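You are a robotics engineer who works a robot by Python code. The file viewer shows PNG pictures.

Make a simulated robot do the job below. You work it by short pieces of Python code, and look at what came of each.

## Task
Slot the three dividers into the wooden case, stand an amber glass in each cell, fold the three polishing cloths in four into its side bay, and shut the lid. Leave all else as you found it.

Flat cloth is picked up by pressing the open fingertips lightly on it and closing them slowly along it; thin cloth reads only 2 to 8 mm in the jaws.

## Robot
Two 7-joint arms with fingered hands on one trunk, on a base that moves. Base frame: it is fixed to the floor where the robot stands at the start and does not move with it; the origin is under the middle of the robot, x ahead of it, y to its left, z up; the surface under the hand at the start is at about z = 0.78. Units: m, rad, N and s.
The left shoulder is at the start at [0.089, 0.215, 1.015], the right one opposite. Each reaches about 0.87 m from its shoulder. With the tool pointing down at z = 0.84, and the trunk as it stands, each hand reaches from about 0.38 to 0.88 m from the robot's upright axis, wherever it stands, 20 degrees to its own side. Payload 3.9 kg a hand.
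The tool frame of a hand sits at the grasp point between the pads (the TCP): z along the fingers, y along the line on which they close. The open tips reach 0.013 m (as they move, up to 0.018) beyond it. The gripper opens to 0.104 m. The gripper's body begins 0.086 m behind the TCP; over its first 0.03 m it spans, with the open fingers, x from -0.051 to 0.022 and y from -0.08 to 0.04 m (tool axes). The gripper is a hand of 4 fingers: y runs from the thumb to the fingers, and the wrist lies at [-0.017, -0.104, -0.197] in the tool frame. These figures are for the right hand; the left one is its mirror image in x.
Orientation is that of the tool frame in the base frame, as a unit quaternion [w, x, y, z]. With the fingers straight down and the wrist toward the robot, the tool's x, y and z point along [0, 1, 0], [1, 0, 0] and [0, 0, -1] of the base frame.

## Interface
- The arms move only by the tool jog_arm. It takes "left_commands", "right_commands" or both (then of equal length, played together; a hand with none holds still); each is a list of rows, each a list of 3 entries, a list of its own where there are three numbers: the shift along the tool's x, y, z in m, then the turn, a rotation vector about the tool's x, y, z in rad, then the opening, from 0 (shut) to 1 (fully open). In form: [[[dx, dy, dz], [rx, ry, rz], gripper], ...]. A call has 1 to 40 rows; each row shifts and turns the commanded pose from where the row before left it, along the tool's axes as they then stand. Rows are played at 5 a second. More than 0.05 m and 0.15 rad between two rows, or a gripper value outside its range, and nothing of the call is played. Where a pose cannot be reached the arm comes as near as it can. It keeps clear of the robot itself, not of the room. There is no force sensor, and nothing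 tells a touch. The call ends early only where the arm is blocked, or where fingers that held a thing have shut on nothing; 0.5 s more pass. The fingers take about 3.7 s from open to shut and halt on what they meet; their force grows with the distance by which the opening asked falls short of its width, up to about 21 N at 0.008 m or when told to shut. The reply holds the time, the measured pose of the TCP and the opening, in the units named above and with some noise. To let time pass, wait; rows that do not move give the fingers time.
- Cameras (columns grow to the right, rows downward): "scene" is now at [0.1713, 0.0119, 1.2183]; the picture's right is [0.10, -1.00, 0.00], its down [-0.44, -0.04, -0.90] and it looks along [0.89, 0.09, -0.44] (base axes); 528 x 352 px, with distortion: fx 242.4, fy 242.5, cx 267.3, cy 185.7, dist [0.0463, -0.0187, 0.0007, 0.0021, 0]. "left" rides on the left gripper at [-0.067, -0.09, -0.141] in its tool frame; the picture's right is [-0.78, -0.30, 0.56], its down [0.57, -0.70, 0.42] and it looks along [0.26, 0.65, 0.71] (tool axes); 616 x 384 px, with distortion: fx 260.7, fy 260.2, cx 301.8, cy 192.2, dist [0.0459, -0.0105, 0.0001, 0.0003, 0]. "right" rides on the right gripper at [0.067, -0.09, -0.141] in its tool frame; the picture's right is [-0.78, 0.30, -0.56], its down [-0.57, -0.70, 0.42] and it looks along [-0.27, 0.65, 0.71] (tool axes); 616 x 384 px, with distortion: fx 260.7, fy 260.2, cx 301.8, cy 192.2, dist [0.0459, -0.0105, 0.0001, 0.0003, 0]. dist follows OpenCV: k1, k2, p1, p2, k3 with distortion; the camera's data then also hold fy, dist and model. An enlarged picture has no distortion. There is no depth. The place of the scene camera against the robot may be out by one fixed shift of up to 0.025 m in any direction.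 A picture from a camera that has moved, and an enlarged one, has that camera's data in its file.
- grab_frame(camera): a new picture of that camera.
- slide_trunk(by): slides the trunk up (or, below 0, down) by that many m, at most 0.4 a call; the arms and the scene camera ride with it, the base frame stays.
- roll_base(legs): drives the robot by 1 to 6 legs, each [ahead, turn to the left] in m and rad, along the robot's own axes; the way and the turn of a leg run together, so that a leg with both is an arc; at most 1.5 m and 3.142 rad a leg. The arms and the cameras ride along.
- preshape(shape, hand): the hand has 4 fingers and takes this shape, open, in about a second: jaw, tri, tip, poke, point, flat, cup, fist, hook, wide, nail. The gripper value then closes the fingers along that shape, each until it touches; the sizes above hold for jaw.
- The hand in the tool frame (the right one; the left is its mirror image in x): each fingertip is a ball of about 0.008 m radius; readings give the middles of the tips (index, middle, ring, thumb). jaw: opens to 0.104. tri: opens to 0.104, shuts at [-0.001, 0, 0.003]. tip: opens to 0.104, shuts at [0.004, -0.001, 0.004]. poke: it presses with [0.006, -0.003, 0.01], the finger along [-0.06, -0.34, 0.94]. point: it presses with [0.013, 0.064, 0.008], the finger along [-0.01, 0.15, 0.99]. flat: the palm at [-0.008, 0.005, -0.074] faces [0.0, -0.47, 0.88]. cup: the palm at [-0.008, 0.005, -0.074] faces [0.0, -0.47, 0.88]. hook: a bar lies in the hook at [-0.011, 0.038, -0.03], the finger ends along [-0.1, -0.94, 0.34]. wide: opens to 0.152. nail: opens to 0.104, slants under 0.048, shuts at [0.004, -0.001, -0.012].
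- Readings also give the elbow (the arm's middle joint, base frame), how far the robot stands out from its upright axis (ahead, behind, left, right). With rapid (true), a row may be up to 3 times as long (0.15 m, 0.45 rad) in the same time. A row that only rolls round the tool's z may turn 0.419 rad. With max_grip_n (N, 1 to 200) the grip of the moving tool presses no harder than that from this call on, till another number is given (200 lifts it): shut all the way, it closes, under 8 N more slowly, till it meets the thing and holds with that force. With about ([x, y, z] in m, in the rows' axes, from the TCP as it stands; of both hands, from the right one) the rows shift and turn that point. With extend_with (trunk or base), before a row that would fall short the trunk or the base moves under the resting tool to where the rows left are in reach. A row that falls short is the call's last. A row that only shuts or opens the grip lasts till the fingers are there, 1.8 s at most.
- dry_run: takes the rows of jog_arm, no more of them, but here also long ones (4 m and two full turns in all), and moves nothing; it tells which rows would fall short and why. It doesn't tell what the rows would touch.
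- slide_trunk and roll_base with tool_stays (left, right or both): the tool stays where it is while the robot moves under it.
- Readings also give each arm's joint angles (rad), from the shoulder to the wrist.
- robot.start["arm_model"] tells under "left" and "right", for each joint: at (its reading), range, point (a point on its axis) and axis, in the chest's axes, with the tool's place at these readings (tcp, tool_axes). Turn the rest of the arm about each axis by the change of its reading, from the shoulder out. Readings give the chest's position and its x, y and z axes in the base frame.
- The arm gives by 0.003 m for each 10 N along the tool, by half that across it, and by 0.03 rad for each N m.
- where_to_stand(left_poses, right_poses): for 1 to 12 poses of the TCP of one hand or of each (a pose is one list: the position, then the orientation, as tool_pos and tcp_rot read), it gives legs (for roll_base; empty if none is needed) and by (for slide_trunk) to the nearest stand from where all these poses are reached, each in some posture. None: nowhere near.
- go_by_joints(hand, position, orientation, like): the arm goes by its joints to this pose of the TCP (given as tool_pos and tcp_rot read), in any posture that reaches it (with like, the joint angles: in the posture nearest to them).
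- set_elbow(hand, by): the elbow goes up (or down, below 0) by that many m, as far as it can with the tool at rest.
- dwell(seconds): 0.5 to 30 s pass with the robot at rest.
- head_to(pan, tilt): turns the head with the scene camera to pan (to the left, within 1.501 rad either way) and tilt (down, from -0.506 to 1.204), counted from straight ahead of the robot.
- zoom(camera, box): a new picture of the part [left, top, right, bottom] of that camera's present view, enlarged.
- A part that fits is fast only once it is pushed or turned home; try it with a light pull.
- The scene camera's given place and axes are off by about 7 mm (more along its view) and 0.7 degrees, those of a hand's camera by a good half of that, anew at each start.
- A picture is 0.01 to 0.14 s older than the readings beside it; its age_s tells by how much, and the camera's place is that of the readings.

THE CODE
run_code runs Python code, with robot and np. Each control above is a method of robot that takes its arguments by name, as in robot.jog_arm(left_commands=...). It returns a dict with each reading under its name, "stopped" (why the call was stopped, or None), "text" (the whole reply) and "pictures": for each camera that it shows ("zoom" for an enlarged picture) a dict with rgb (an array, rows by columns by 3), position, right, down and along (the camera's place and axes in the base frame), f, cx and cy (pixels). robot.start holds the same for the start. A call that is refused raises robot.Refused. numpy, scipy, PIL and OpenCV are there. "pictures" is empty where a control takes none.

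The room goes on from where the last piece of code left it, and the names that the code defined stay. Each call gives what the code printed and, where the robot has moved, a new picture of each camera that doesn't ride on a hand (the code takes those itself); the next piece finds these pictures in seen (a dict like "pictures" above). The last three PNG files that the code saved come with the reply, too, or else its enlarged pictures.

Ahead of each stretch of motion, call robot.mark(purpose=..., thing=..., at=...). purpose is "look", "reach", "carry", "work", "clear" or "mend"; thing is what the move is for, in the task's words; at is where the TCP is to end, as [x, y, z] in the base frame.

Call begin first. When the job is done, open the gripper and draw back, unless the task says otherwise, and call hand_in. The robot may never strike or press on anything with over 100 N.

Request:
begin()

```text
The code runs in /workdir/runs/start0.
time: 0.0
left_tool_pos: [0.5599, 0.285, 1.1968]
left_tcp_rot: [0.004, 0.708, 0.706, -0.001]
left_grip_width: 0.1037
left_shape: jaw
left_fingertips: [[-0.0121, 0.0596, 0.0028], [0.011, 0.0598, 0.0044], [0.0353, 0.0598, 0.0007], [-0.0003, -0.0604, 0.0013]]
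left_joint angles: [1.936, 1.401, -1.044, 1.562, 1.653, -1.716, 0.639]
left_elbow: [0.2271, 0.43, 1.154]
right_tool_pos: [0.5173, -0.1342, 1.1014]
right_tcp_rot: [0.001, 0.706, 0.708, 0.003]
right_grip_width: 0.1037
right_shape: jaw
right_fingertips: [[0.0119, 0.0589, 0.0027], [-0.0114, 0.0602, 0.0038], [-0.0348, 0.0584, 0.0006], [-0.0003, -0.0604, 0.0007]]
right_joint angles: [1.777, 1.265, -0.923, 1.646, -1.613, 1.702, -2.354]
right_elbow: [0.267, -0.4142, 1.131]
trunk travel left (down, up): [-0.441, 0.499]
robot x, y, heading: [-0.0009, -0.0062, -0.0]
stands out: [0.64, 0.24, 0.5, 0.49]
chest position: [0.0002, -0.0003, 0.9885]
chest axes: [[1.0, 0.0, -0.0002], [0.0, 1.0, 0.0], [0.0002, 0.0, 1.0]]
head pan, tilt: [0.099, 0.454]
at 0 s; pictures: scene
```

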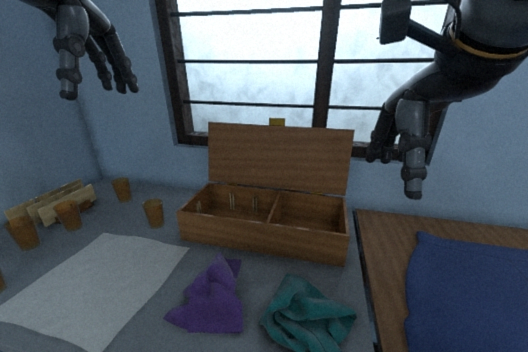

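```python
import numpy as np, cv2
from PIL import Image
print(robot.start.keys())
for k,v in robot.start.items():
    if k not in ('pictures','text'): print(k, v)
p=robot.start['pictures']['scene']
print({k:v for k,v in p.items() if k!='rgb'})
def save(p,name,scale=1):
    im=Image.fromarray(p['rgb'] if isinstance(p,dict) else p)
    if scale!=1: im=im.resize((int(im.width*scale),int(im.height*scale)),Image.LANCZOS)
    im.save(name)
l=robot.grab_frame(camera='left'); r=robot.grab_frame(camera='right')
save(l['pictures']['left'],'l.png',2); save(r['pictures']['right'],'r.png',2); save(p,'s.png',2.5)
print(l['text'])
```

```text
dict_keys(['stopped', 'text', 'time', 'left_tool_pos', 'left_tcp_rot', 'left_grip_width', 'left_shape', 'left_fingertips', 'left_joint angles', 'left_elbow', 'right_tool_pos', 'right_tcp_rot', 'right_grip_width', 'right_shape', 'right_fingertips', 'right_joint angles', 'right_elbow', 'trunk travel left (down, up)', 'robot x, y, heading', 'stands out', 'chest position', 'chest axes', 'head pan, tilt', 'pictures', 'arm_model'])
stopped None
time 0.0
left_tool_pos [0.5599, 0.285, 1.1968]
left_tcp_rot [0.004, 0.708, 0.706, -0.001]
left_grip_width 0.1037
left_shape jaw
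left_fingertips [[-0.0121, 0.0596, 0.0028], [0.011, 0.0598, 0.0044], [0.0353, 0.0598, 0.0007], [-0.0003, -0.0604, 0.0013]]
left_joint angles [1.936, 1.401, -1.044, 1.562, 1.653, -1.716, 0.639]
left_elbow [0.2271, 0.43, 1.154]
right_tool_pos [0.5173, -0.1342, 1.1014]
right_tcp_rot [0.001, 0.706, 0.708, 0.003]
right_grip_width 0.1037
right_shape jaw
right_fingertips [[0.0119, 0.0589, 0.0027], [-0.0114, 0.0602, 0.0038], [-0.0348, 0.0584, 0.0006], [-0.0003, -0.0604, 0.0007]]
right_joint angles [1.777, 1.265, -0.923, 1.646, -1.613, 1.702, -2.354]
right_elbow [0.267, -0.4142, 1.131]
trunk travel left (down, up) [-0.441, 0.499]
robot x, y, heading [-0.0009, -0.0062, -0.0]
stands out [0.64, 0.24, 0.5, 0.49]
chest position [0.0002, -0.0003, 0.9885]
chest axes [[1.0, 0.0, -0.0002], [0.0, 1.0, 0.0], [0.0002, 0.0, 1.0]]
head pan, tilt [0.099, 0.454]
arm_model {'left': {'at': [1.93627, 1.40167, -1.04283, 1.5619, 1.65265, -1.71618, 0.63862], 'range': [[-1.15192, 2.96706], [-0.40143, 2.56563], [-2.56563, 2.56563], [0.03491, 2.51327], [-2.86234, 2.86234], [-2.00713, 2.00713], [-3.00197, 3.00197]], 'point': [[0.0698, 0.1535, 0.0001], [0.089, 0.2148, 0.0267], [0.1256, 0.2846, 0.063], [0.2271, 0.4297, 0.1654], [0.2988, 0.3899, 0.2432], [0.454, 0.3035, 0.4044], [0.4873, 0.3031, 0.3606]], 'axis': [[0.0001, -0.9553, -0.2956], [-0.3576, -0.276, 0.8922], [-0.4221, -0.8044, -0.4181], [0.7285, -0.0265, -0.6845], [-0.5432, 0.5864, -0.6009], [-0.4755, -0.8047, -0.3554], [-0.6059, 0.0067, 0.7955]], 'slides': [False, False, False, False, False, False, False], 'tcp': [0.5594, 0.2851, 0.2085], 'tool_axes': [[0.0016, 1.0, -0.0072], [1.0, -0.0016, 0.0052], [0.0052, -0.0073, -1.0]]}, 'right': {'at': [1.77709, 1.26536, -0.92363, 1.64532, -1.61338, 1.7017, -2.35427], 'range': [[-1.15192, 2.96706], [-0.40143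, 2.56563], [-2.56563, 2.56563], [0.03491, 2.51327], [-2.86234, 2.86234], [-2.00713, 2.00713], [-3.00197, 3.00197]], 'point': [[0.0698, -0.1536, 0.0001], [0.0899, -0.2158, 0.0237], [0.1382, -0.2809, 0.0545], [0.2664, -0.4137, 0.1428], [0.336, -0.358, 0.2124], [0.4114, -0.1519, 0.309], [0.4447, -0.1516, 0.2653]], 'axis': [[-0.0001, -0.9553, 0.2955], [0.205, -0.2892, -0.9351], [0.5569, -0.7511, 0.3544], [-0.6488, -0.127, 0.7503], [0.4756, 0.702, 0.5301], [-0.5658, 0.7056, -0.4267], [0.6058, 0.0046, -0.7956]], 'slides': [False, False, False, False, False, False, False], 'tcp': [0.5167, -0.1341, 0.1131], 'tool_axes': [[-0.003, 1.0, 0.0035], [1.0, 0.003, 0.005], [0.0049, 0.0035, -1.0]]}}
{'position': array([0.1713, 0.0119, 1.2183]), 'right': array([ 0.0994, -0.9951,  0.    ]), 'down': array([-0.4358, -0.0435, -0.899 ]), 'along': array([ 0.8945,  0.0893, -0.438 ]), 'f': 242.4, 'cx': 267.3, 'cy': 185.7, 'fy': 242.5, 'dist': array([ 0.0463, -0.0187,  0.0007,  0.0021,  0.    ]), 'model': 'radial', 'age_s': 0.03}
taken
at 0 s; pictures: l.png, r.png, s.png
```

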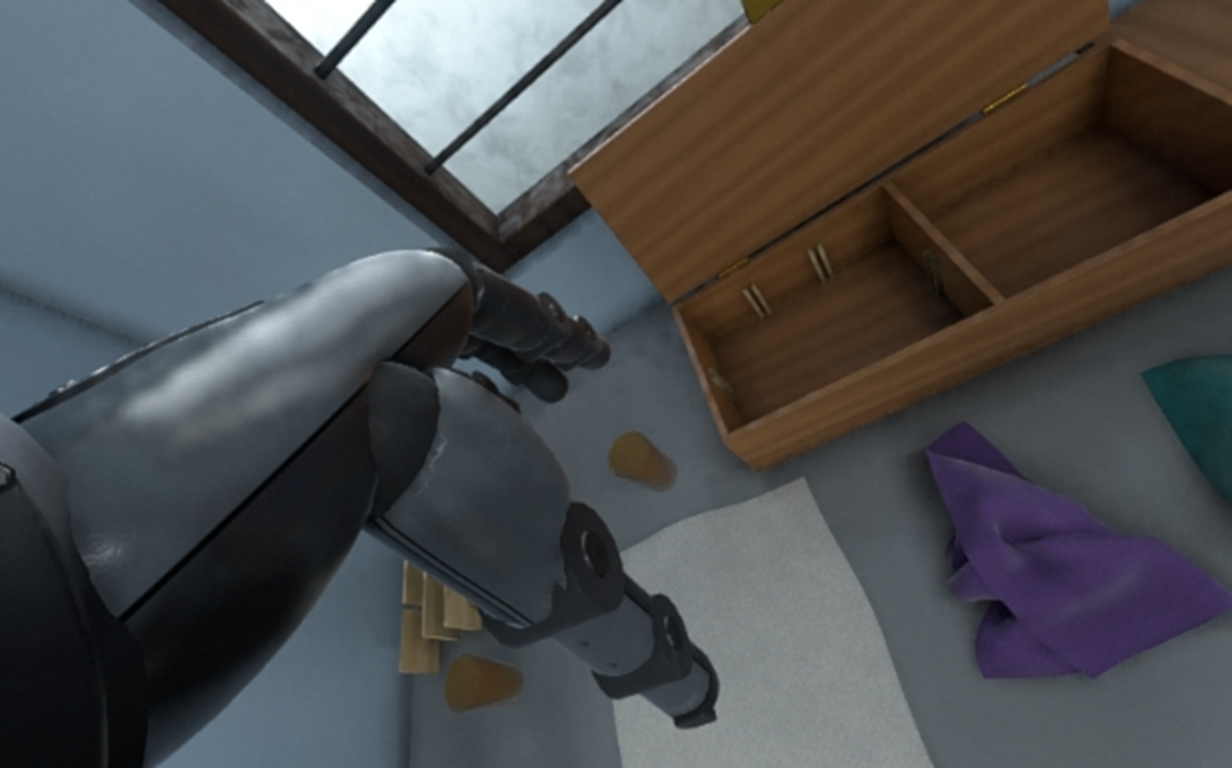

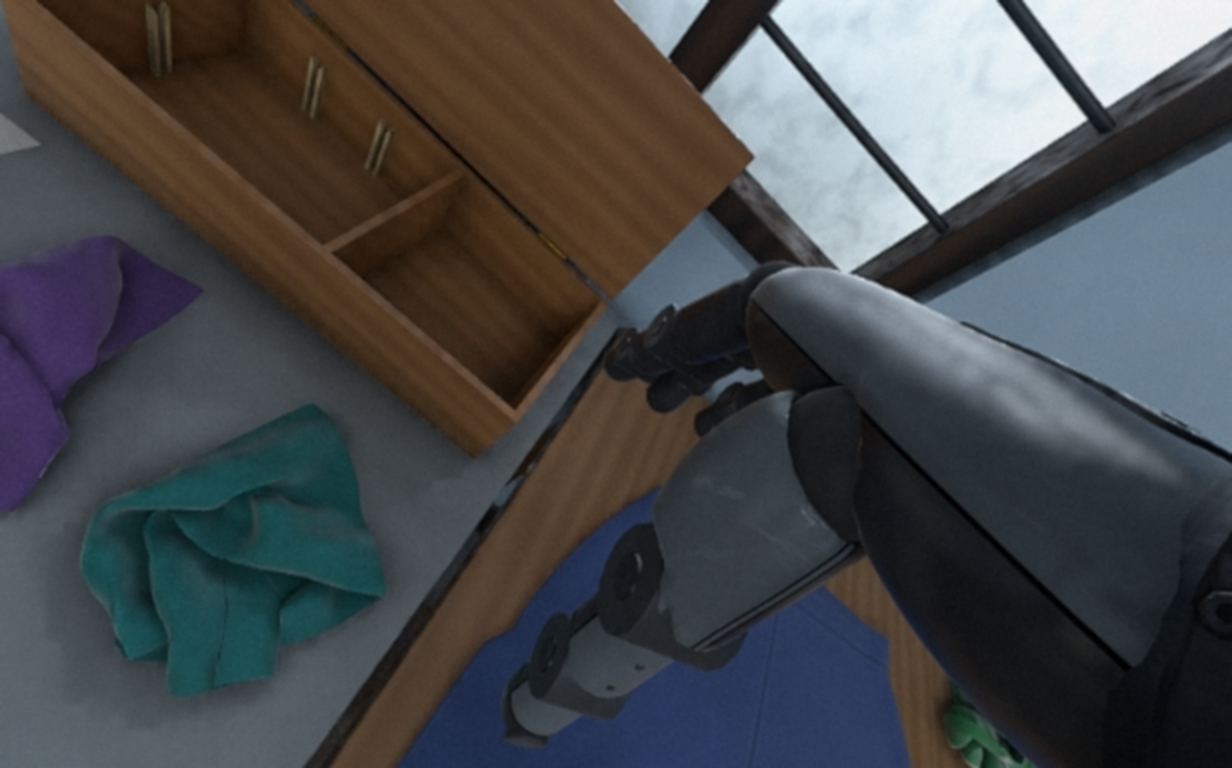

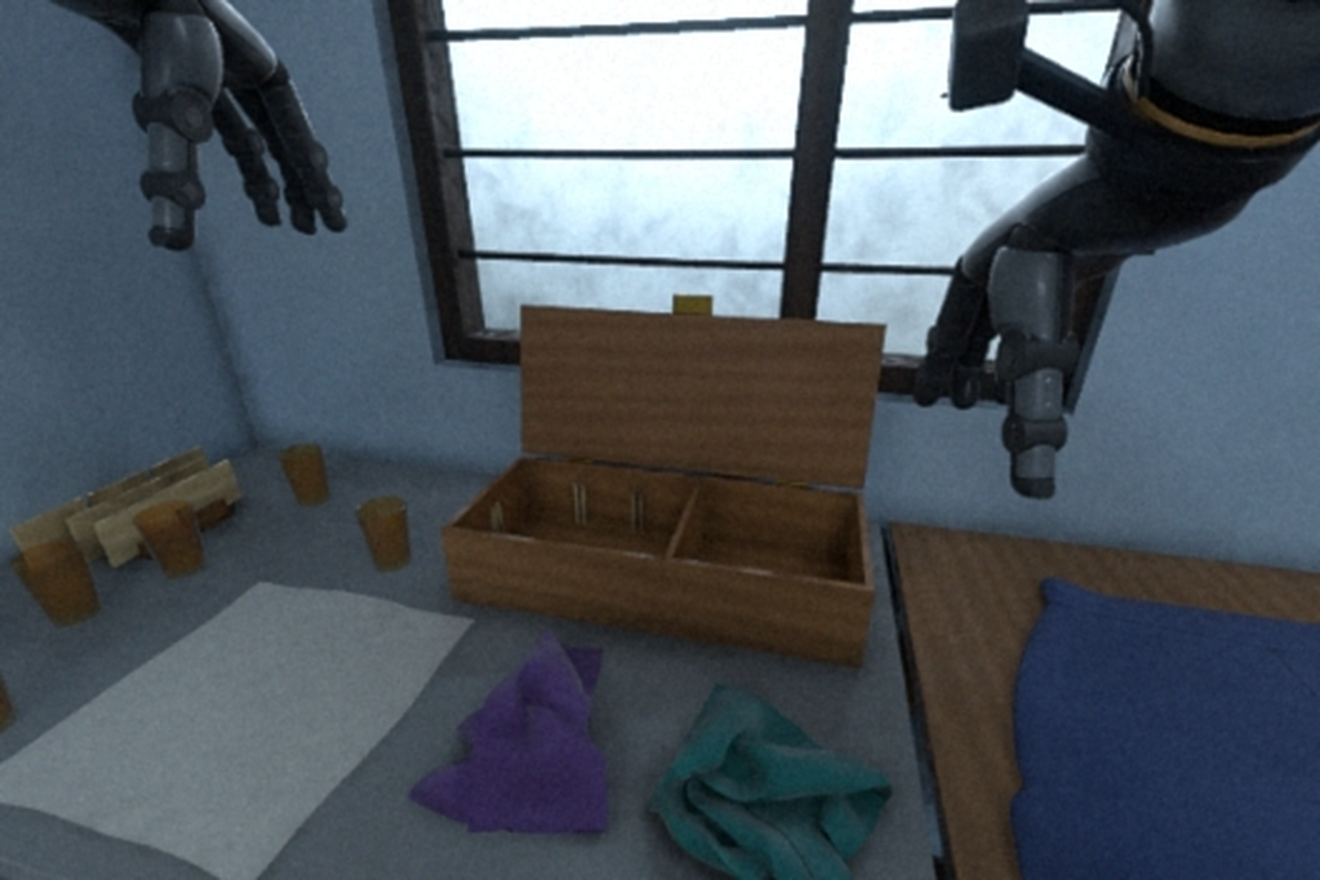

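```python
z=robot.zoom(camera='scene',box=[165,105,365,275]); save(z['pictures']['zoom'],'z1.png')
print({k:v for k,v in z['pictures']['zoom'].items() if k!='rgb'}, z['pictures']['zoom']['rgb'].shape)
Z1=z['pictures']['zoom']; S0=p; L0=l['pictures']['left']; R0=r['pictures']['right']
robot.mark(purpose='look',thing='dividers, glasses and cloths',at=[0.56,0.285,1.197])
h=robot.head_to(pan=0.7,tilt=0.65)
print(h['text'])
S1=h['pictures']['scene']; save(S1,'s.png',2.5)
```

```text
{'position': array([0.1713, 0.0119, 1.2183]), 'right': array([ 0.0994, -0.9951,  0.    ]), 'down': array([-0.4358, -0.0435, -0.899 ]), 'along': array([ 0.8945,  0.0893, -0.438 ]), 'f': 507.9, 'cx': 269.1, 'cy': 168.2, 'age_s': 0.03} (354, 528, 3)
time: 1.4
left_tool_pos: [0.5599, 0.285, 1.1968]
left_tcp_rot: [0.004, 0.708, 0.706, -0.001]
left_grip_width: 0.1037
left_shape: jaw
left_fingertips: [[-0.0121, 0.0596, 0.0028], [0.011, 0.0598, 0.0044], [0.0353, 0.0598, 0.0007], [-0.0003, -0.0604, 0.0013]]
left_joint angles: [1.936, 1.401, -1.044, 1.562, 1.653, -1.716, 0.639]
left_elbow: [0.2271, 0.43, 1.154]
right_tool_pos: [0.5172, -0.1342, 1.1014]
right_tcp_rot: [0.001, 0.706, 0.708, 0.003]
right_grip_width: 0.1037
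right_shape: jaw
right_fingertips: [[0.0119, 0.0589, 0.0027], [-0.0114, 0.0602, 0.0038], [-0.0348, 0.0584, 0.0006], [-0.0003, -0.0604, 0.0007]]
right_joint angles: [1.777, 1.265, -0.923, 1.646, -1.613, 1.702, -2.354]
right_elbow: [0.267, -0.4142, 1.131]
trunk travel left (down, up): [-0.441, 0.499]
robot x, y, heading: [-0.0009, -0.0062, -0.0]
stands out: [0.64, 0.24, 0.5, 0.49]
chest position: [0.0002, -0.0003, 0.9885]
chest axes: [[1.0, 0.0, -0.0002], [0.0, 1.0, 0.0], [0.0002, 0.0, 1.0]]
head pan, tilt: [0.702, 0.651]
Traceback (most recent call last):
  File "code2", line 8, in <module>
    S1=h['pictures']['scene']; save(S1,'s.png',2.5)
       ~~~~~~~~~~~~~^^^^^^^^^
KeyError: 'scene'
at 1 s; pictures: scene, z1.png
```

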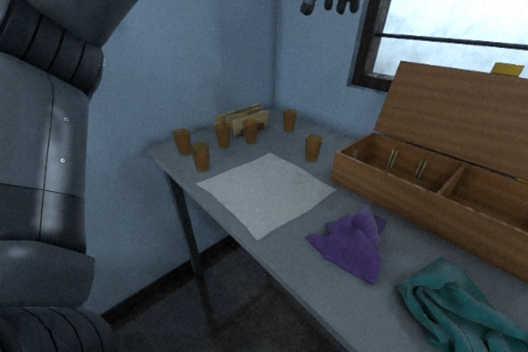

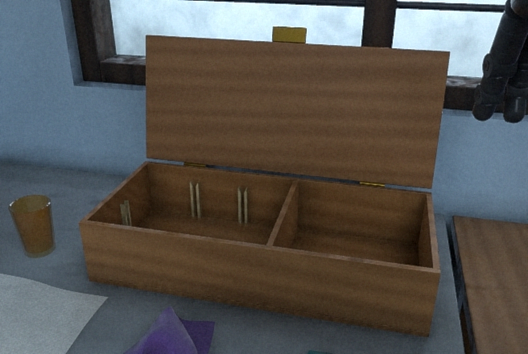

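```python
S1=robot.grab_frame(camera='scene')['pictures']['scene']; save(S1,'s.png',2.5)
print({k:v for k,v in S1.items() if k!='rgb'})
def zoom(cam,box,name=None,scale=2):
    z=robot.zoom(camera=cam,box=box)['pictures']['zoom']
    if name: save(z,name,scale)
    return z
Za=zoom('scene',[200,90,290,150],'z1.png'); Zb=zoom('scene',[150,85,345,215],'z2.png')
```

```text
{'position': array([0.1366, 0.0729, 1.195 ]), 'right': array([ 6.452e-01, -7.640e-01, -1.000e-04]), 'down': array([-0.4629, -0.3908, -0.7956]), 'along': array([ 0.6078,  0.5134, -0.6058]), 'f': 242.4, 'cx': 267.3, 'cy': 185.7, 'fy': 242.5, 'dist': array([ 0.0463, -0.0187,  0.0007,  0.0021,  0.    ]), 'model': 'radial', 'age_s': 0.03}
at 1 s; pictures: s.png, z1.png, z2.png
```

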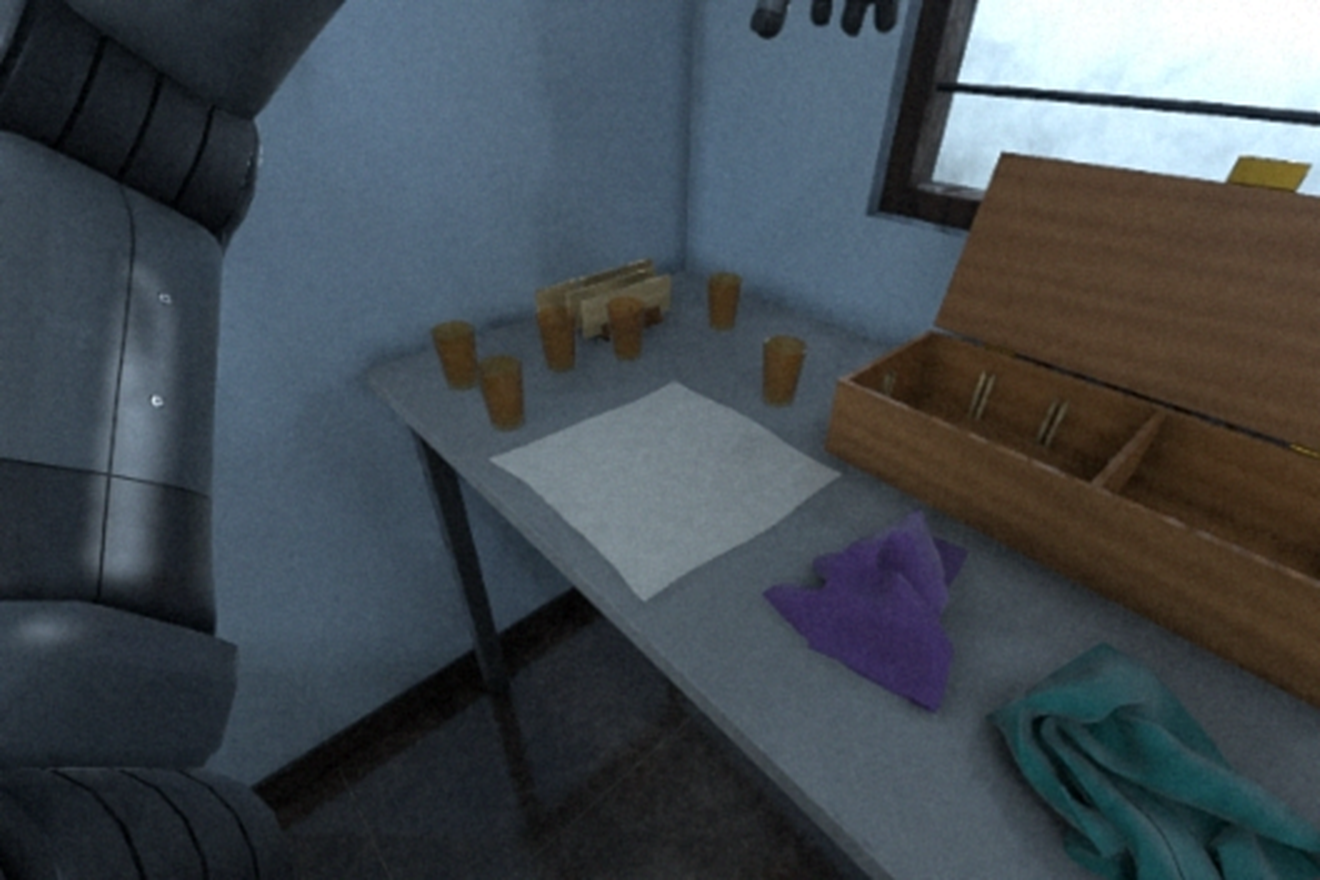

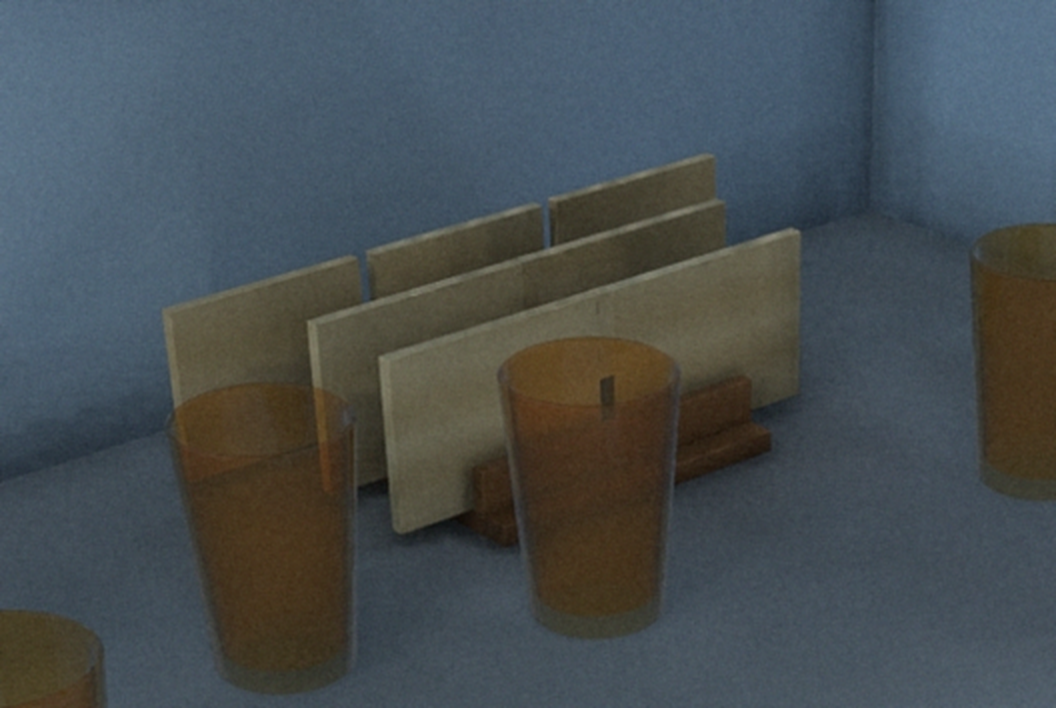

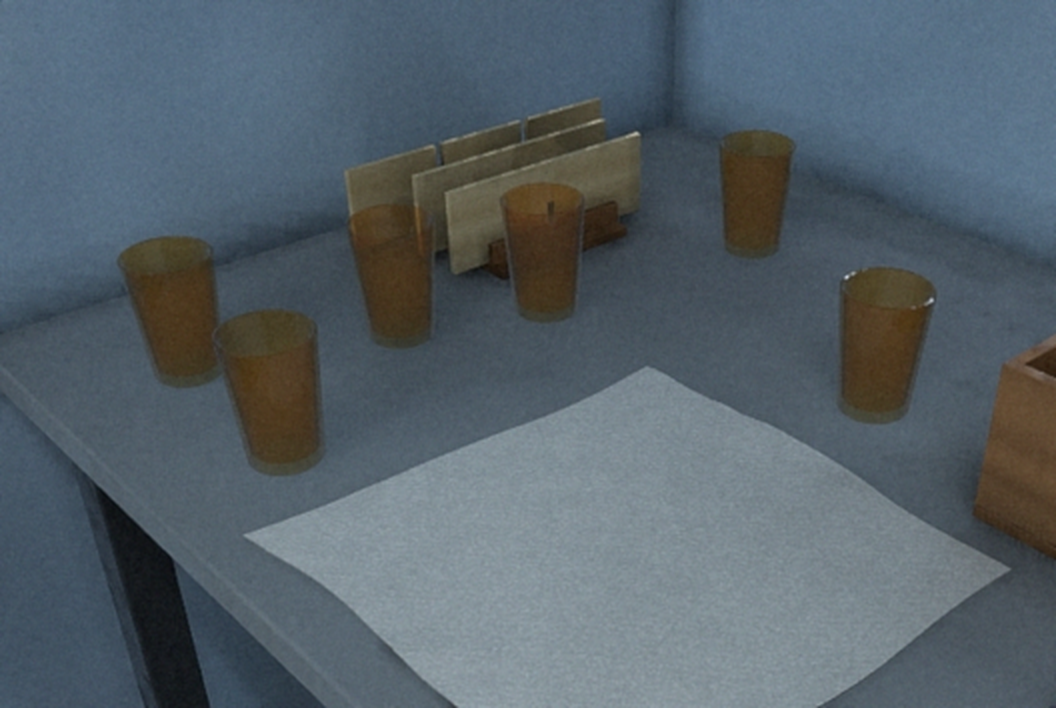

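```python
from scipy.spatial.transform import Rotation as Rot
from scipy.optimize import least_squares
def Kof(p): return np.array([[p['f'],0,p['cx']],[0,p.get('fy',p['f']),p['cy']],[0,0,1.]])
def Dof(p): return np.array(p['dist'],float) if 'dist' in p else np.zeros(5)
def Rof(p): return np.array([p['right'],p['down'],p['along']],float).T
def ray(p,uv,s=1):
    uv=(np.array(uv,float)+0.5)/s-0.5
    n=cv2.undistortPoints(uv.reshape(1,1,2),Kof(p),Dof(p)).ravel()
    d=Rof(p)@np.array([n[0],n[1],1.]); return np.array(p['position'],float),d/np.linalg.norm(d)
def onz(p,uv,z=0.78,s=1):
    o,d=ray(p,uv,s); return o+d*(z-o[2])/d[2]
def proj(p,X,s=1):
    X=np.atleast_2d(np.array(X,float)); c=(X-p['position'])@Rof(p)
    uv,_=cv2.projectPoints(c.reshape(-1,1,3),np.zeros(3),np.zeros(3),Kof(p),Dof(p))
    return ((uv.reshape(-1,2)+0.5)*s-0.5)
def tri(obs):
    A=np.zeros((3,3));b=np.zeros(3);rs=[]
    for p,uv,s in obs:
        o,d=ray(p,uv,s);M=np.eye(3)-np.outer(d,d);A+=M;b+=M@o;rs.append((o,M))
    X=np.linalg.solve(A,b); return X,[round(float(np.linalg.norm(M@(X-o))),4) for o,M in rs]
np.set_printoptions(precision=4,suppress=True,linewidth=160)
def topview(p,x0,x1,y0,y1,z=0.78,res=0.001,grid=0.05):
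    xs=np.arange(x1,x0,-res); ys=np.arange(y1,y0,-res)
    X,Y=np.meshgrid(xs,ys,indexing='ij')
    P=np.stack([X.ravel(),Y.ravel(),np.full(X.size,z)],1)
    c=(P-p['position'])@Rof(p)
    x=c[:,0]/c[:,2]; y=c[:,1]/c[:,2]; k=Dof(p); r2=x*x+y*y
    rad=1+k[0]*r2+k[1]*r2*r2
    xd=x*rad+2*k[2]*x*y+k[3]*(r2+2*x*x); yd=y*rad+k[2]*(r2+2*y*y)+2*k[3]*x*y
    K=Kof(p); u=K[0,0]*xd+K[0,2]; v=K[1,1]*yd+K[1,2]
    bad=(c[:,2]<0.01)|(r2>3.2); u[bad]=-10
    im=cv2.remap(p['rgb'],u.reshape(X.shape).astype(np.float32),v.reshape(X.shape).astype(np.float32),cv2.INTER_CUBIC)
    im=np.ascontiguousarray(im)
    if grid:
        ov=im.copy()
        for gx in np.arange(np.ceil(x0/grid)*grid,x1,grid):
            r=int(round((x1-gx)/res)); cv2.line(ov,(0,r),(im.shape[1],r),(255,255,0),1); cv2.putText(im,'%.2f'%gx,(2,r-2),0,0.4,(255,255,255),1)
        for gy in np.arange(np.ceil(y0/grid)*grid,y1,grid):
            cc=int(round((y1-gy)/res)); cv2.line(ov,(cc,0),(cc,im.shape[0]),(255,255,0),1); cv2.putText(im,'%.2f'%gy,(cc+2,12),0,0.4,(255,255,255),1)
        im=cv2.addWeighted(im,0.8,ov,0.2,0)
    return im
def bright(im,g=0.7):
    return (255*(im/255.)**g).astype(np.uint8)
# case corners
print('front-left top',tri([(S0,(443,527),2.5),(S1,(838,380),2.5),(L0,(725,438),2)]))
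print('front-left bot',tri([(S0,(453,598),2.5),(S1,(828,449),2.5),(L0,(757,470),2),(R0,(28,95),2)]))
print('front-right top',tri([(S0,(873,589),2.5),(R0,(515,420),2)]))
print('front-right bot',tri([(S0,(861,666),2.5),(R0,(474,456),2)]))
print('back-left top',tri([(S0,(521,458),2.5),(S1,(932,331),2.5),(L0,(673,305),2)]))
print('back-right top',tri([(S0,(864,492),2.5),(R0,(606,303),2),(L0,(1114,40),2)]))
print('part front',tri([(S0,(671,555),2.5),(R0,(328,249),2),(L0,(998,301),2),(S1,(1098,483),2.5)]))
print('part back',tri([(S0,(696,489),2.5),(R0,(462,172),2),(L0,(887,183),2),(S1,(1161,413),2.5)]))
print('white corner',tri([(S0,(473,620),2.5),(R0,(40,145),2),(L0,(805,478),2),(S1,(841,474),2.5)]))
print('lid tl',tri([(S0,(521,306),2.5),(L0,(568,172),2),(S1,(1002,153),2.5)]))
print('lid tr',tri([(S0,(885,325),2.5),(R0,(753,157),2)]))
save(bright(topview(S1,0.2,1.1,-0.3,1.05)),'t1.png'); save(bright(topview(S0,0.2,1.1,-0.5,0.85)),'t0.png')
```

```text
front-left top (array([0.7373, 0.3137, 0.8534]), [0.0126, 0.0108, 0.0229])
front-left bot (array([0.737 , 0.3148, 0.7595]), [0.0154, 0.0084, 0.0211, 0.009])
front-right top (array([ 0.7039, -0.1494,  0.8243]), [0.0016, 0.0016])
front-right bot (array([ 0.7055, -0.1505,  0.7179]), [0.001, 0.001])
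back-left top (array([0.9364, 0.2858, 0.8519]), [0.0162, 0.0092, 0.0249])
back-right top (array([ 0.86  , -0.1691,  0.8712]), [0.0157, 0.0049, 0.0139])
part front (array([0.7099, 0.0541, 0.8578]), [0.0123, 0.0072, 0.0188, 0.0087])
part back (array([0.8915, 0.0314, 0.8523]), [0.0239, 0.012, 0.0254, 0.009])
white corner (array([0.7014, 0.2761, 0.7599]), [0.0154, 0.0102, 0.0217, 0.0096])
lid tl (array([0.979 , 0.2802, 1.0572]), [0.0133, 0.0214, 0.0089])
lid tr (array([ 1.0561, -0.2063,  1.0184]), [0.0016, 0.0016])
at 1 s; pictures: t1.png, t0.png
```

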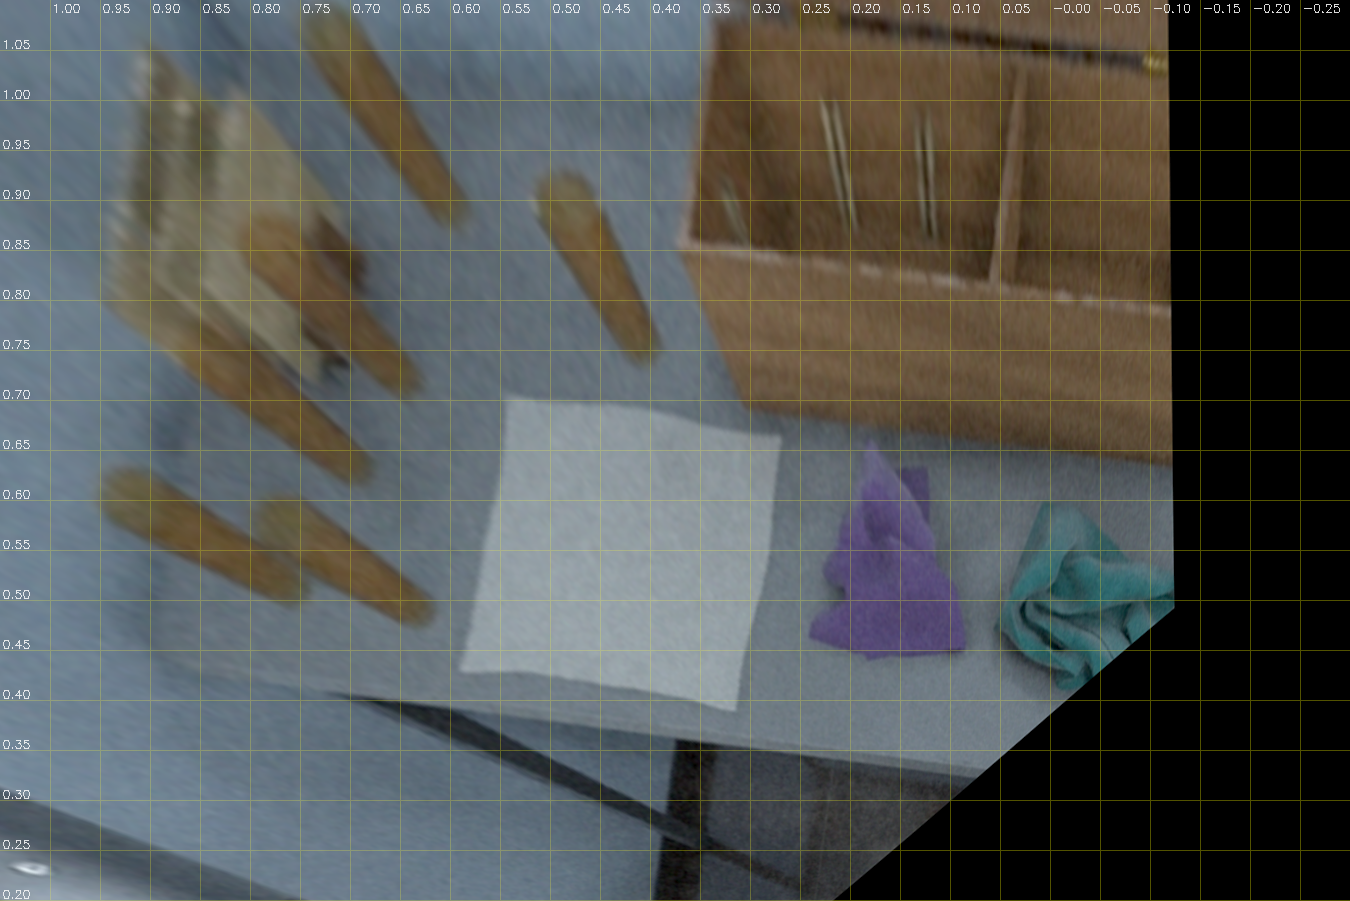

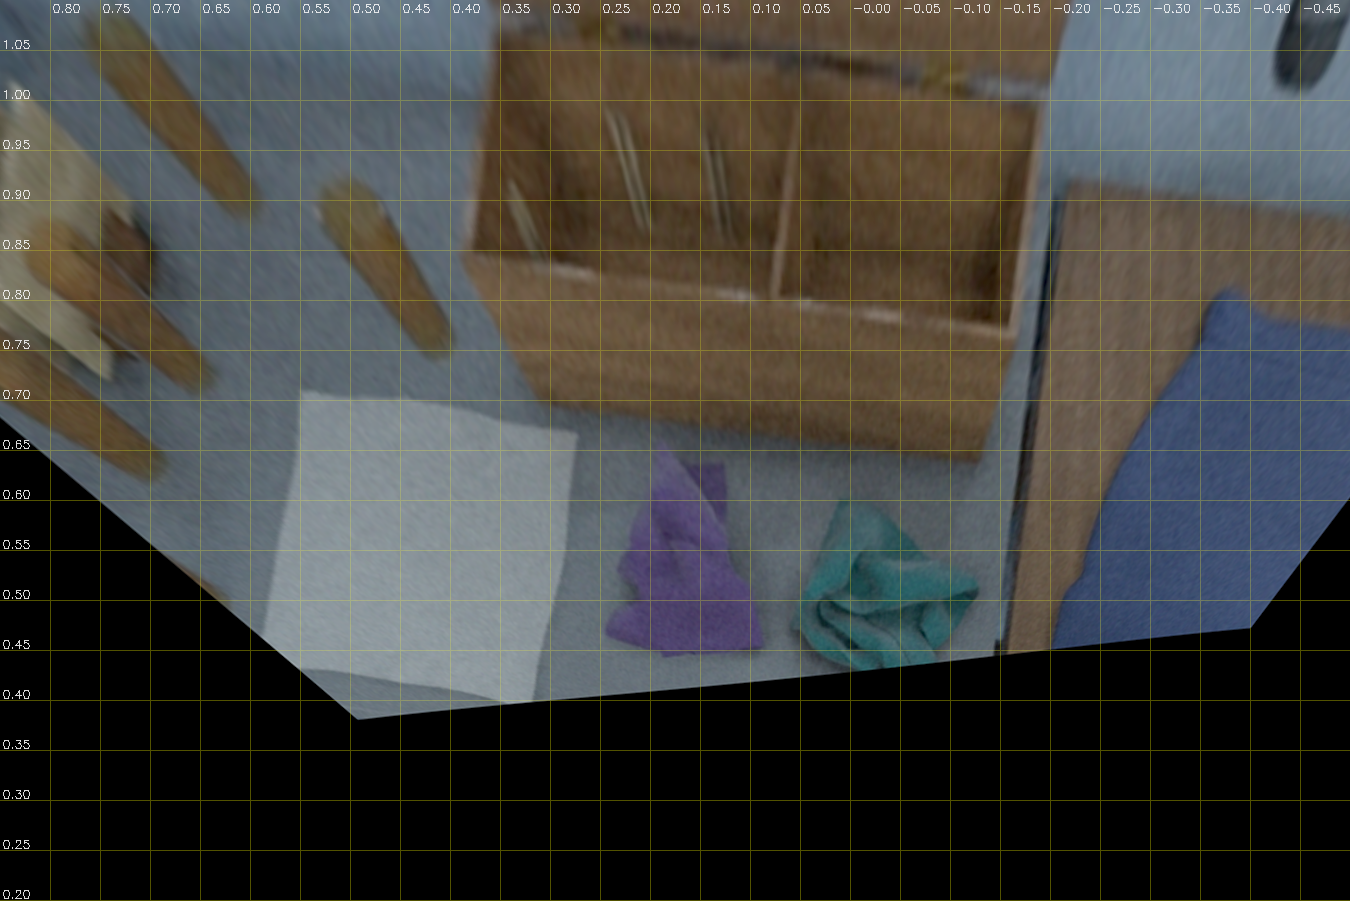

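```python
import time
def q2R(q): return Rot.from_quat([q[1],q[2],q[3],q[0]]).as_matrix()
def R2q(R):
    q=Rot.from_matrix(R).as_quat(); return [float(q[3]),float(q[0]),float(q[1]),float(q[2])]
ST=dict(h)
def tips(st,hand):
    return np.array(st[hand+'_tool_pos'])+np.array(st[hand+'_fingertips'])@q2R(st[hand+'_tcp_rot']).T
print('S0 L',proj(S0,tips(ST,'left'),2.5)); print('S0 R',proj(S0,tips(ST,'right'),2.5))
print('S1 L',proj(S1,tips(ST,'left'),2.5))
print('L0',proj(L0,tips(ST,'left'),2)); print('R0',proj(R0,tips(ST,'right'),2))
ZL1=zoom('left',[320,100,480,250],'z1.png'); ZR1=zoom('right',[0,0,240,150],'z2.png'); Zs=zoom('scene',[320,110,528,250],'z3.png')
print(ZL1['rgb'].shape,ZR1['rgb'].shape)
```

```text
S0 L [[365.7304 203.4671]
 [335.3318 205.6685]
 [301.385  199.6944]
 [219.751  212.4752]]
S0 R [[ 933.5087  368.5762]
 [ 969.9805  370.528 ]
 [1010.5278  367.5144]
 [1034.5364  439.9581]]
S1 L [[918.776   -6.3953]
 [884.0378  -2.5458]
 [851.2187  -8.9362]
 [805.5746  -6.9174]]
L0 [[590.3171 355.9081]
 [550.4053 389.2597]
 [502.6216 417.7661]
 [679.9544 685.8406]]
R0 [[621.4593 355.2759]
 [662.941  386.6472]
 [707.551  417.5982]
 [535.9071 681.5507]]
(385, 616, 3) (385, 616, 3)
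at 1 s; pictures: z1.png, z2.png, z3.png
```

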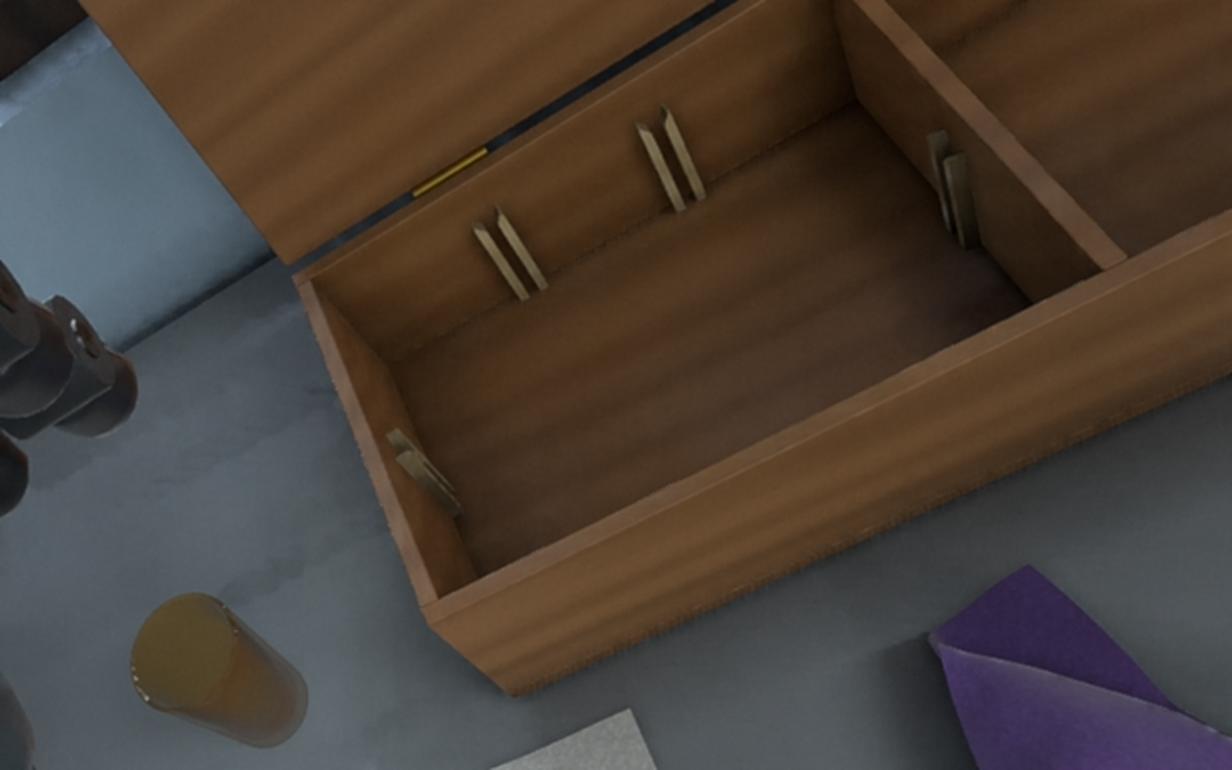

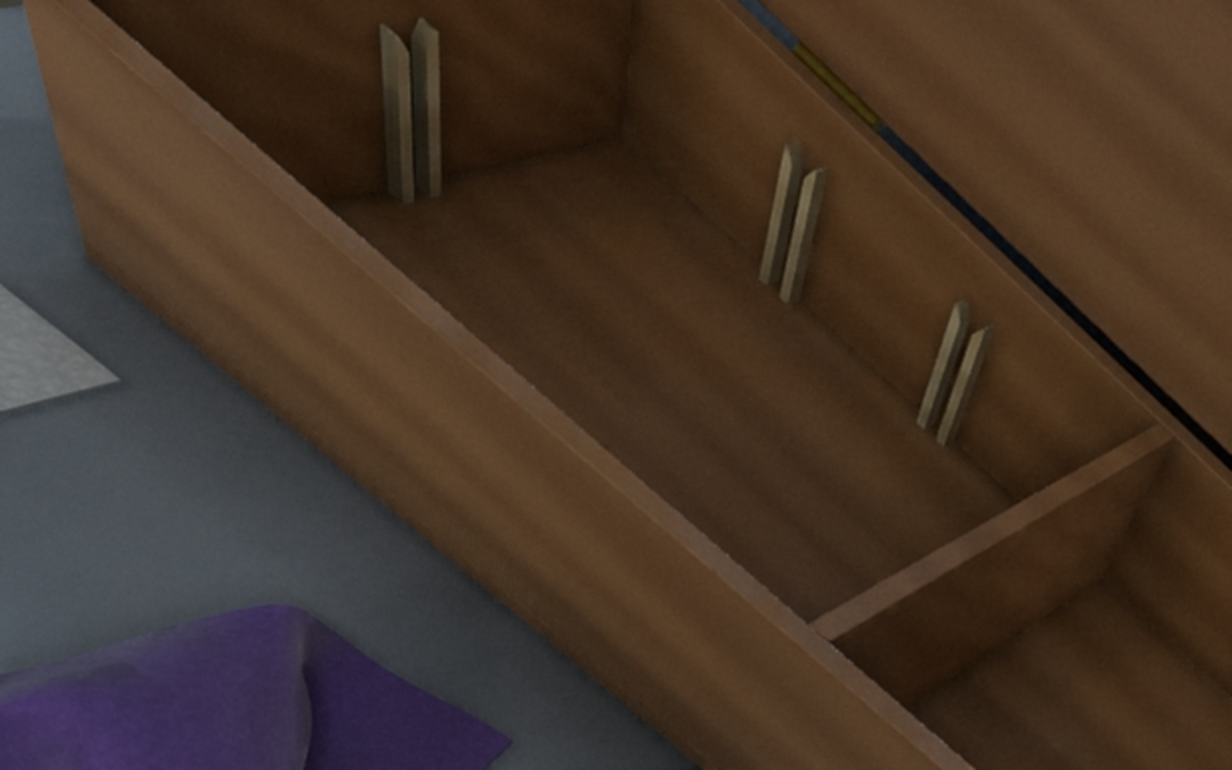

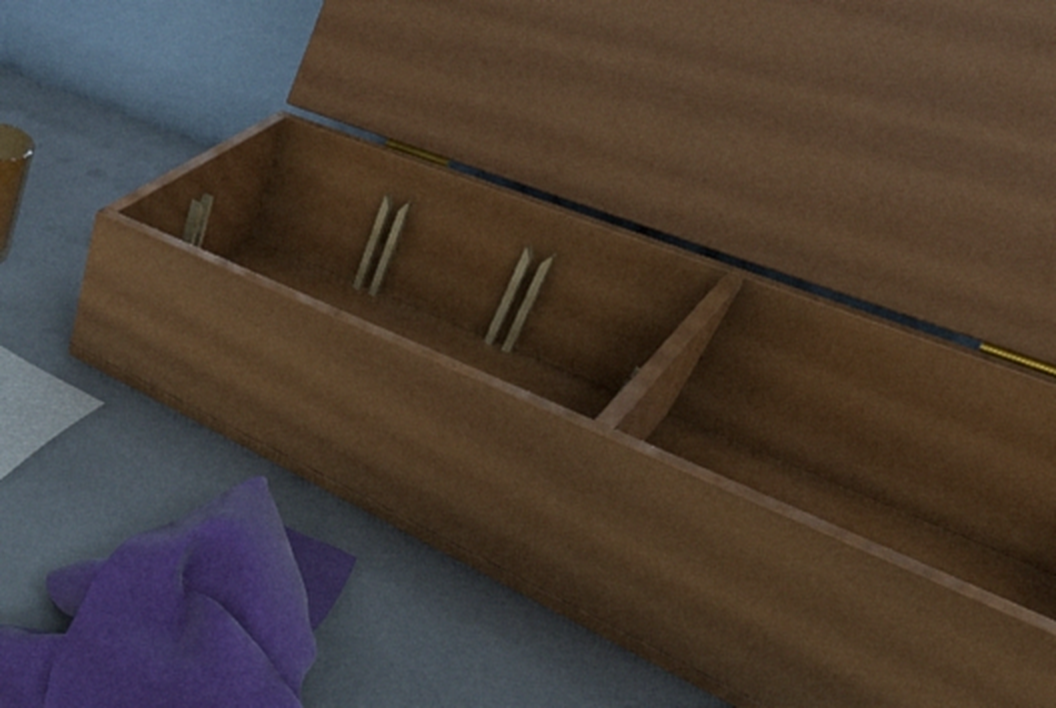

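```python
ZL2=zoom('left',[420,0,616,160],'z1.png'); ZR2=zoom('right',[140,60,340,250],'z2.png')
robot.mark(purpose='look',thing='table edge, floor and cloths',at=[0.56,0.285,1.197])
h=robot.head_to(pan=0.05,tilt=1.0)
S2=robot.grab_frame(camera='scene')['pictures']['scene']; save(bright(S2['rgb']),'s.png',2.5)
print({k:v for k,v in S2.items() if k!='rgb'})
```

```text
{'position': array([0.1378, 0.0045, 1.1598]), 'right': array([ 0.0527, -0.9986,  0.    ]), 'down': array([-0.8392, -0.0443, -0.542 ]), 'along': array([ 0.5412,  0.0286, -0.8404]), 'f': 242.4, 'cx': 267.3, 'cy': 185.7, 'fy': 242.5, 'dist': array([ 0.0463, -0.0187,  0.0007,  0.0021,  0.    ]), 'model': 'radial', 'age_s': 0.027}
at 3 s; pictures: scene, z1.png, z2.png, s.png
```

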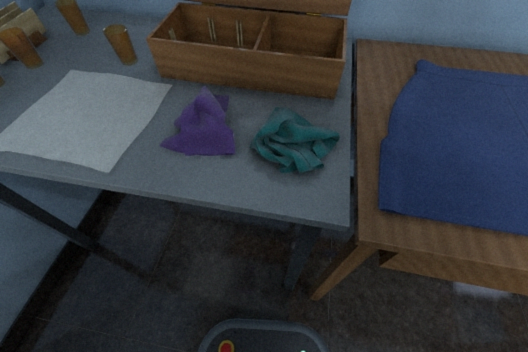

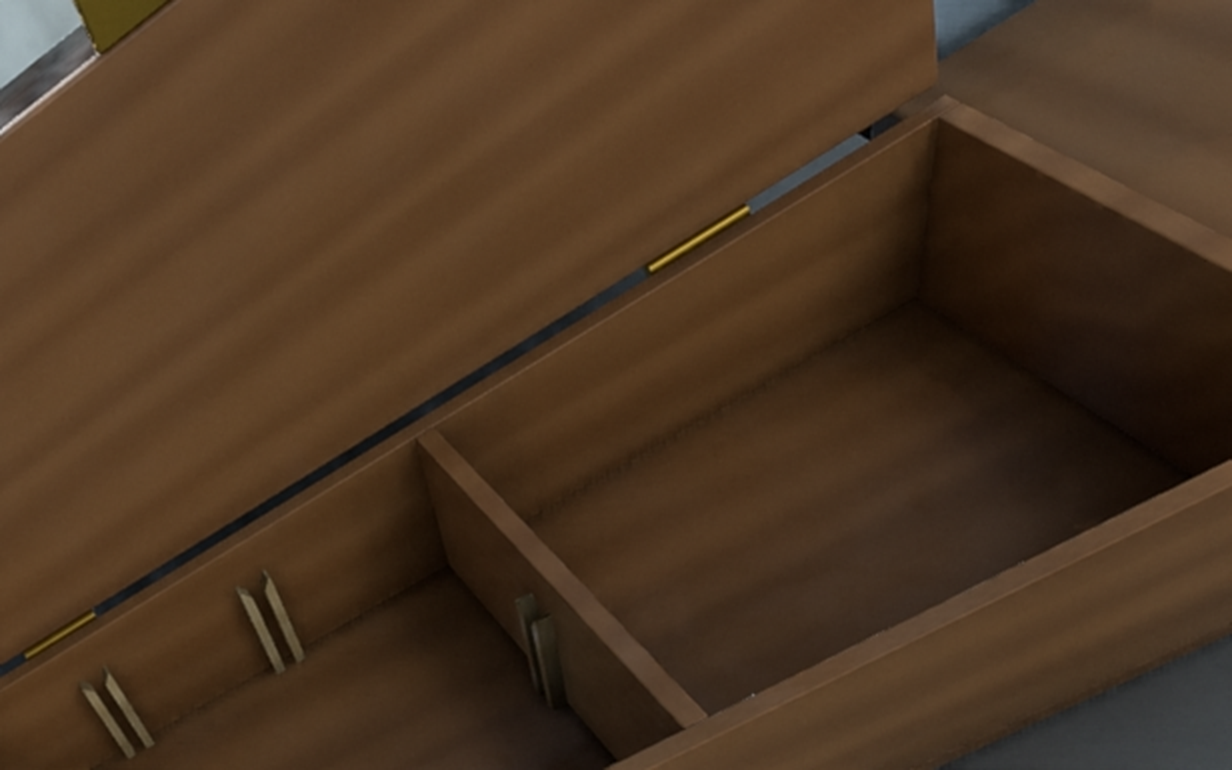

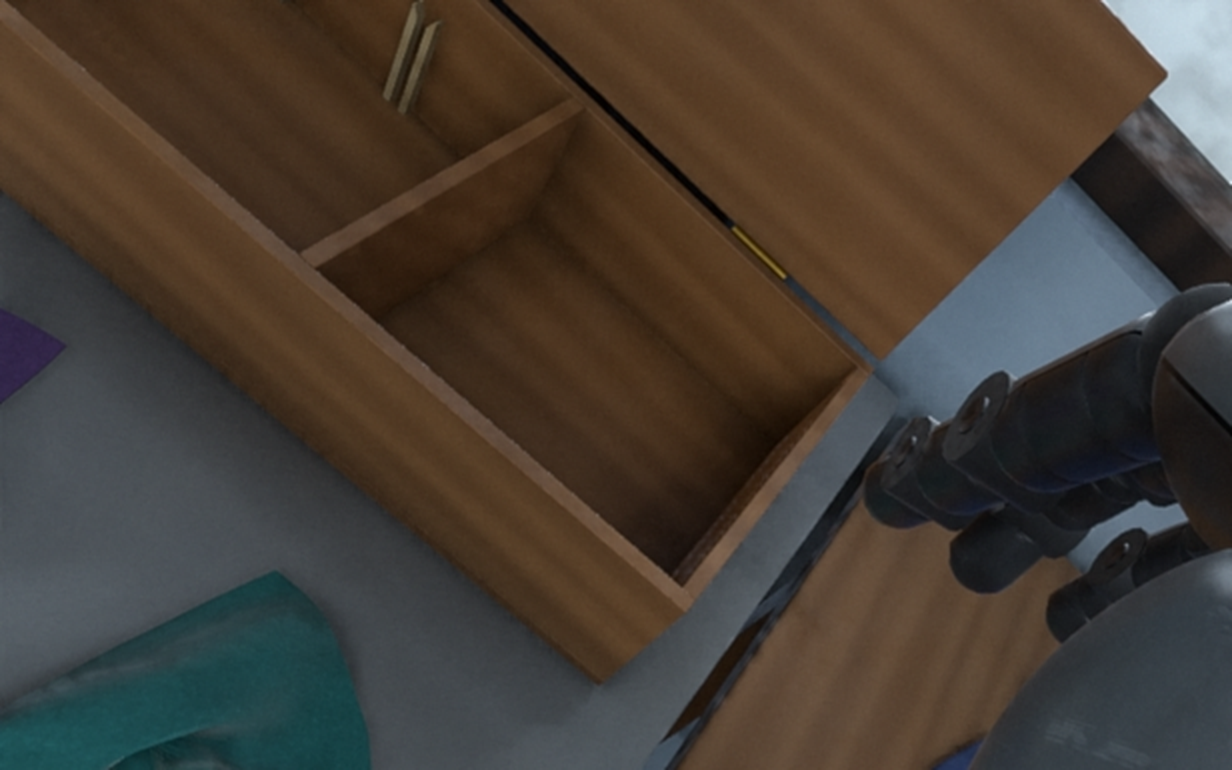

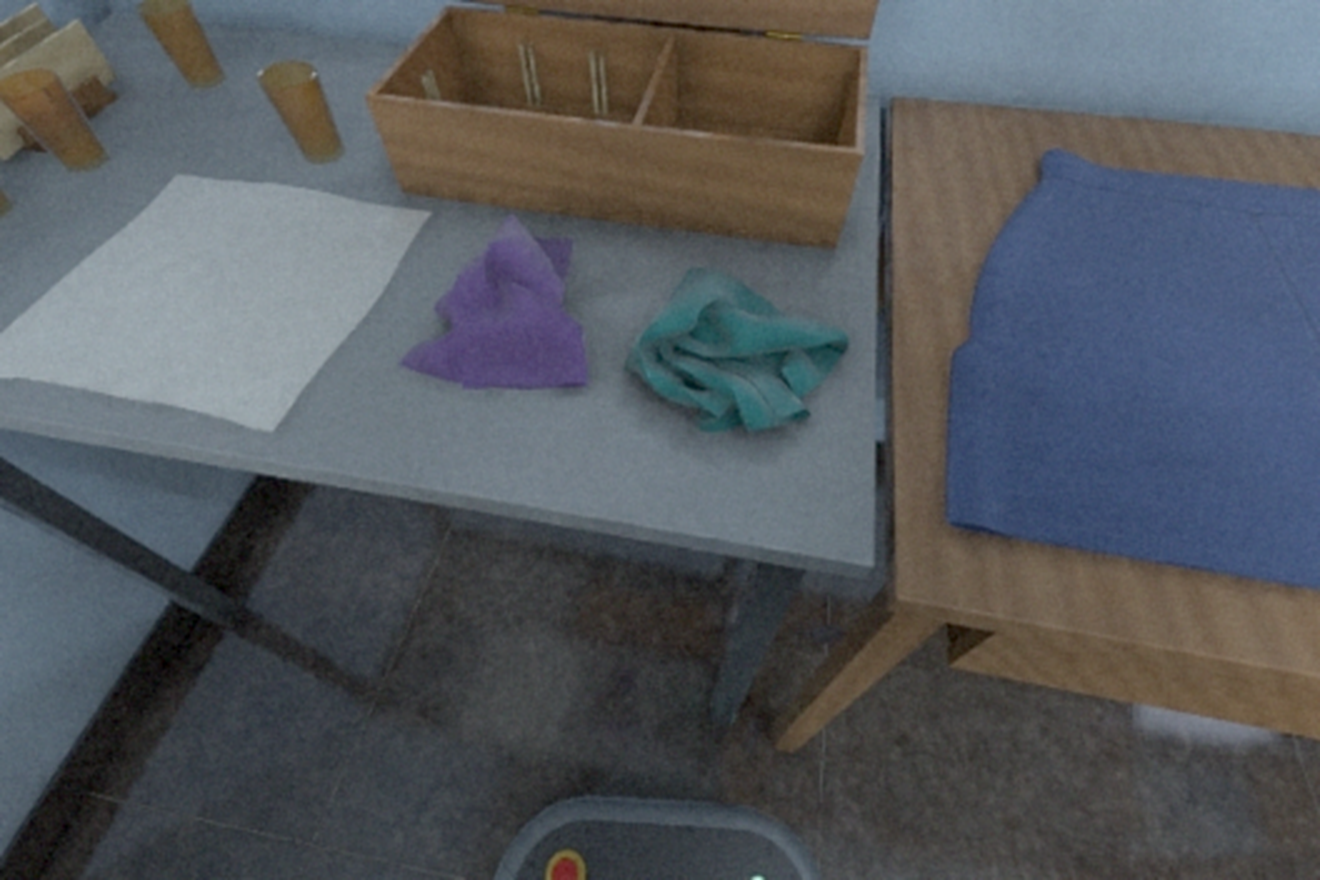

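```python
Zs2=zoom('scene',[140,0,360,110],'z1.png'); Zs3=zoom('scene',[150,80,350,180],'z2.png'); save(Z1,'z3.png',2)
```

```text
at 3 s; pictures: z1.png, z2.png, z3.png
```

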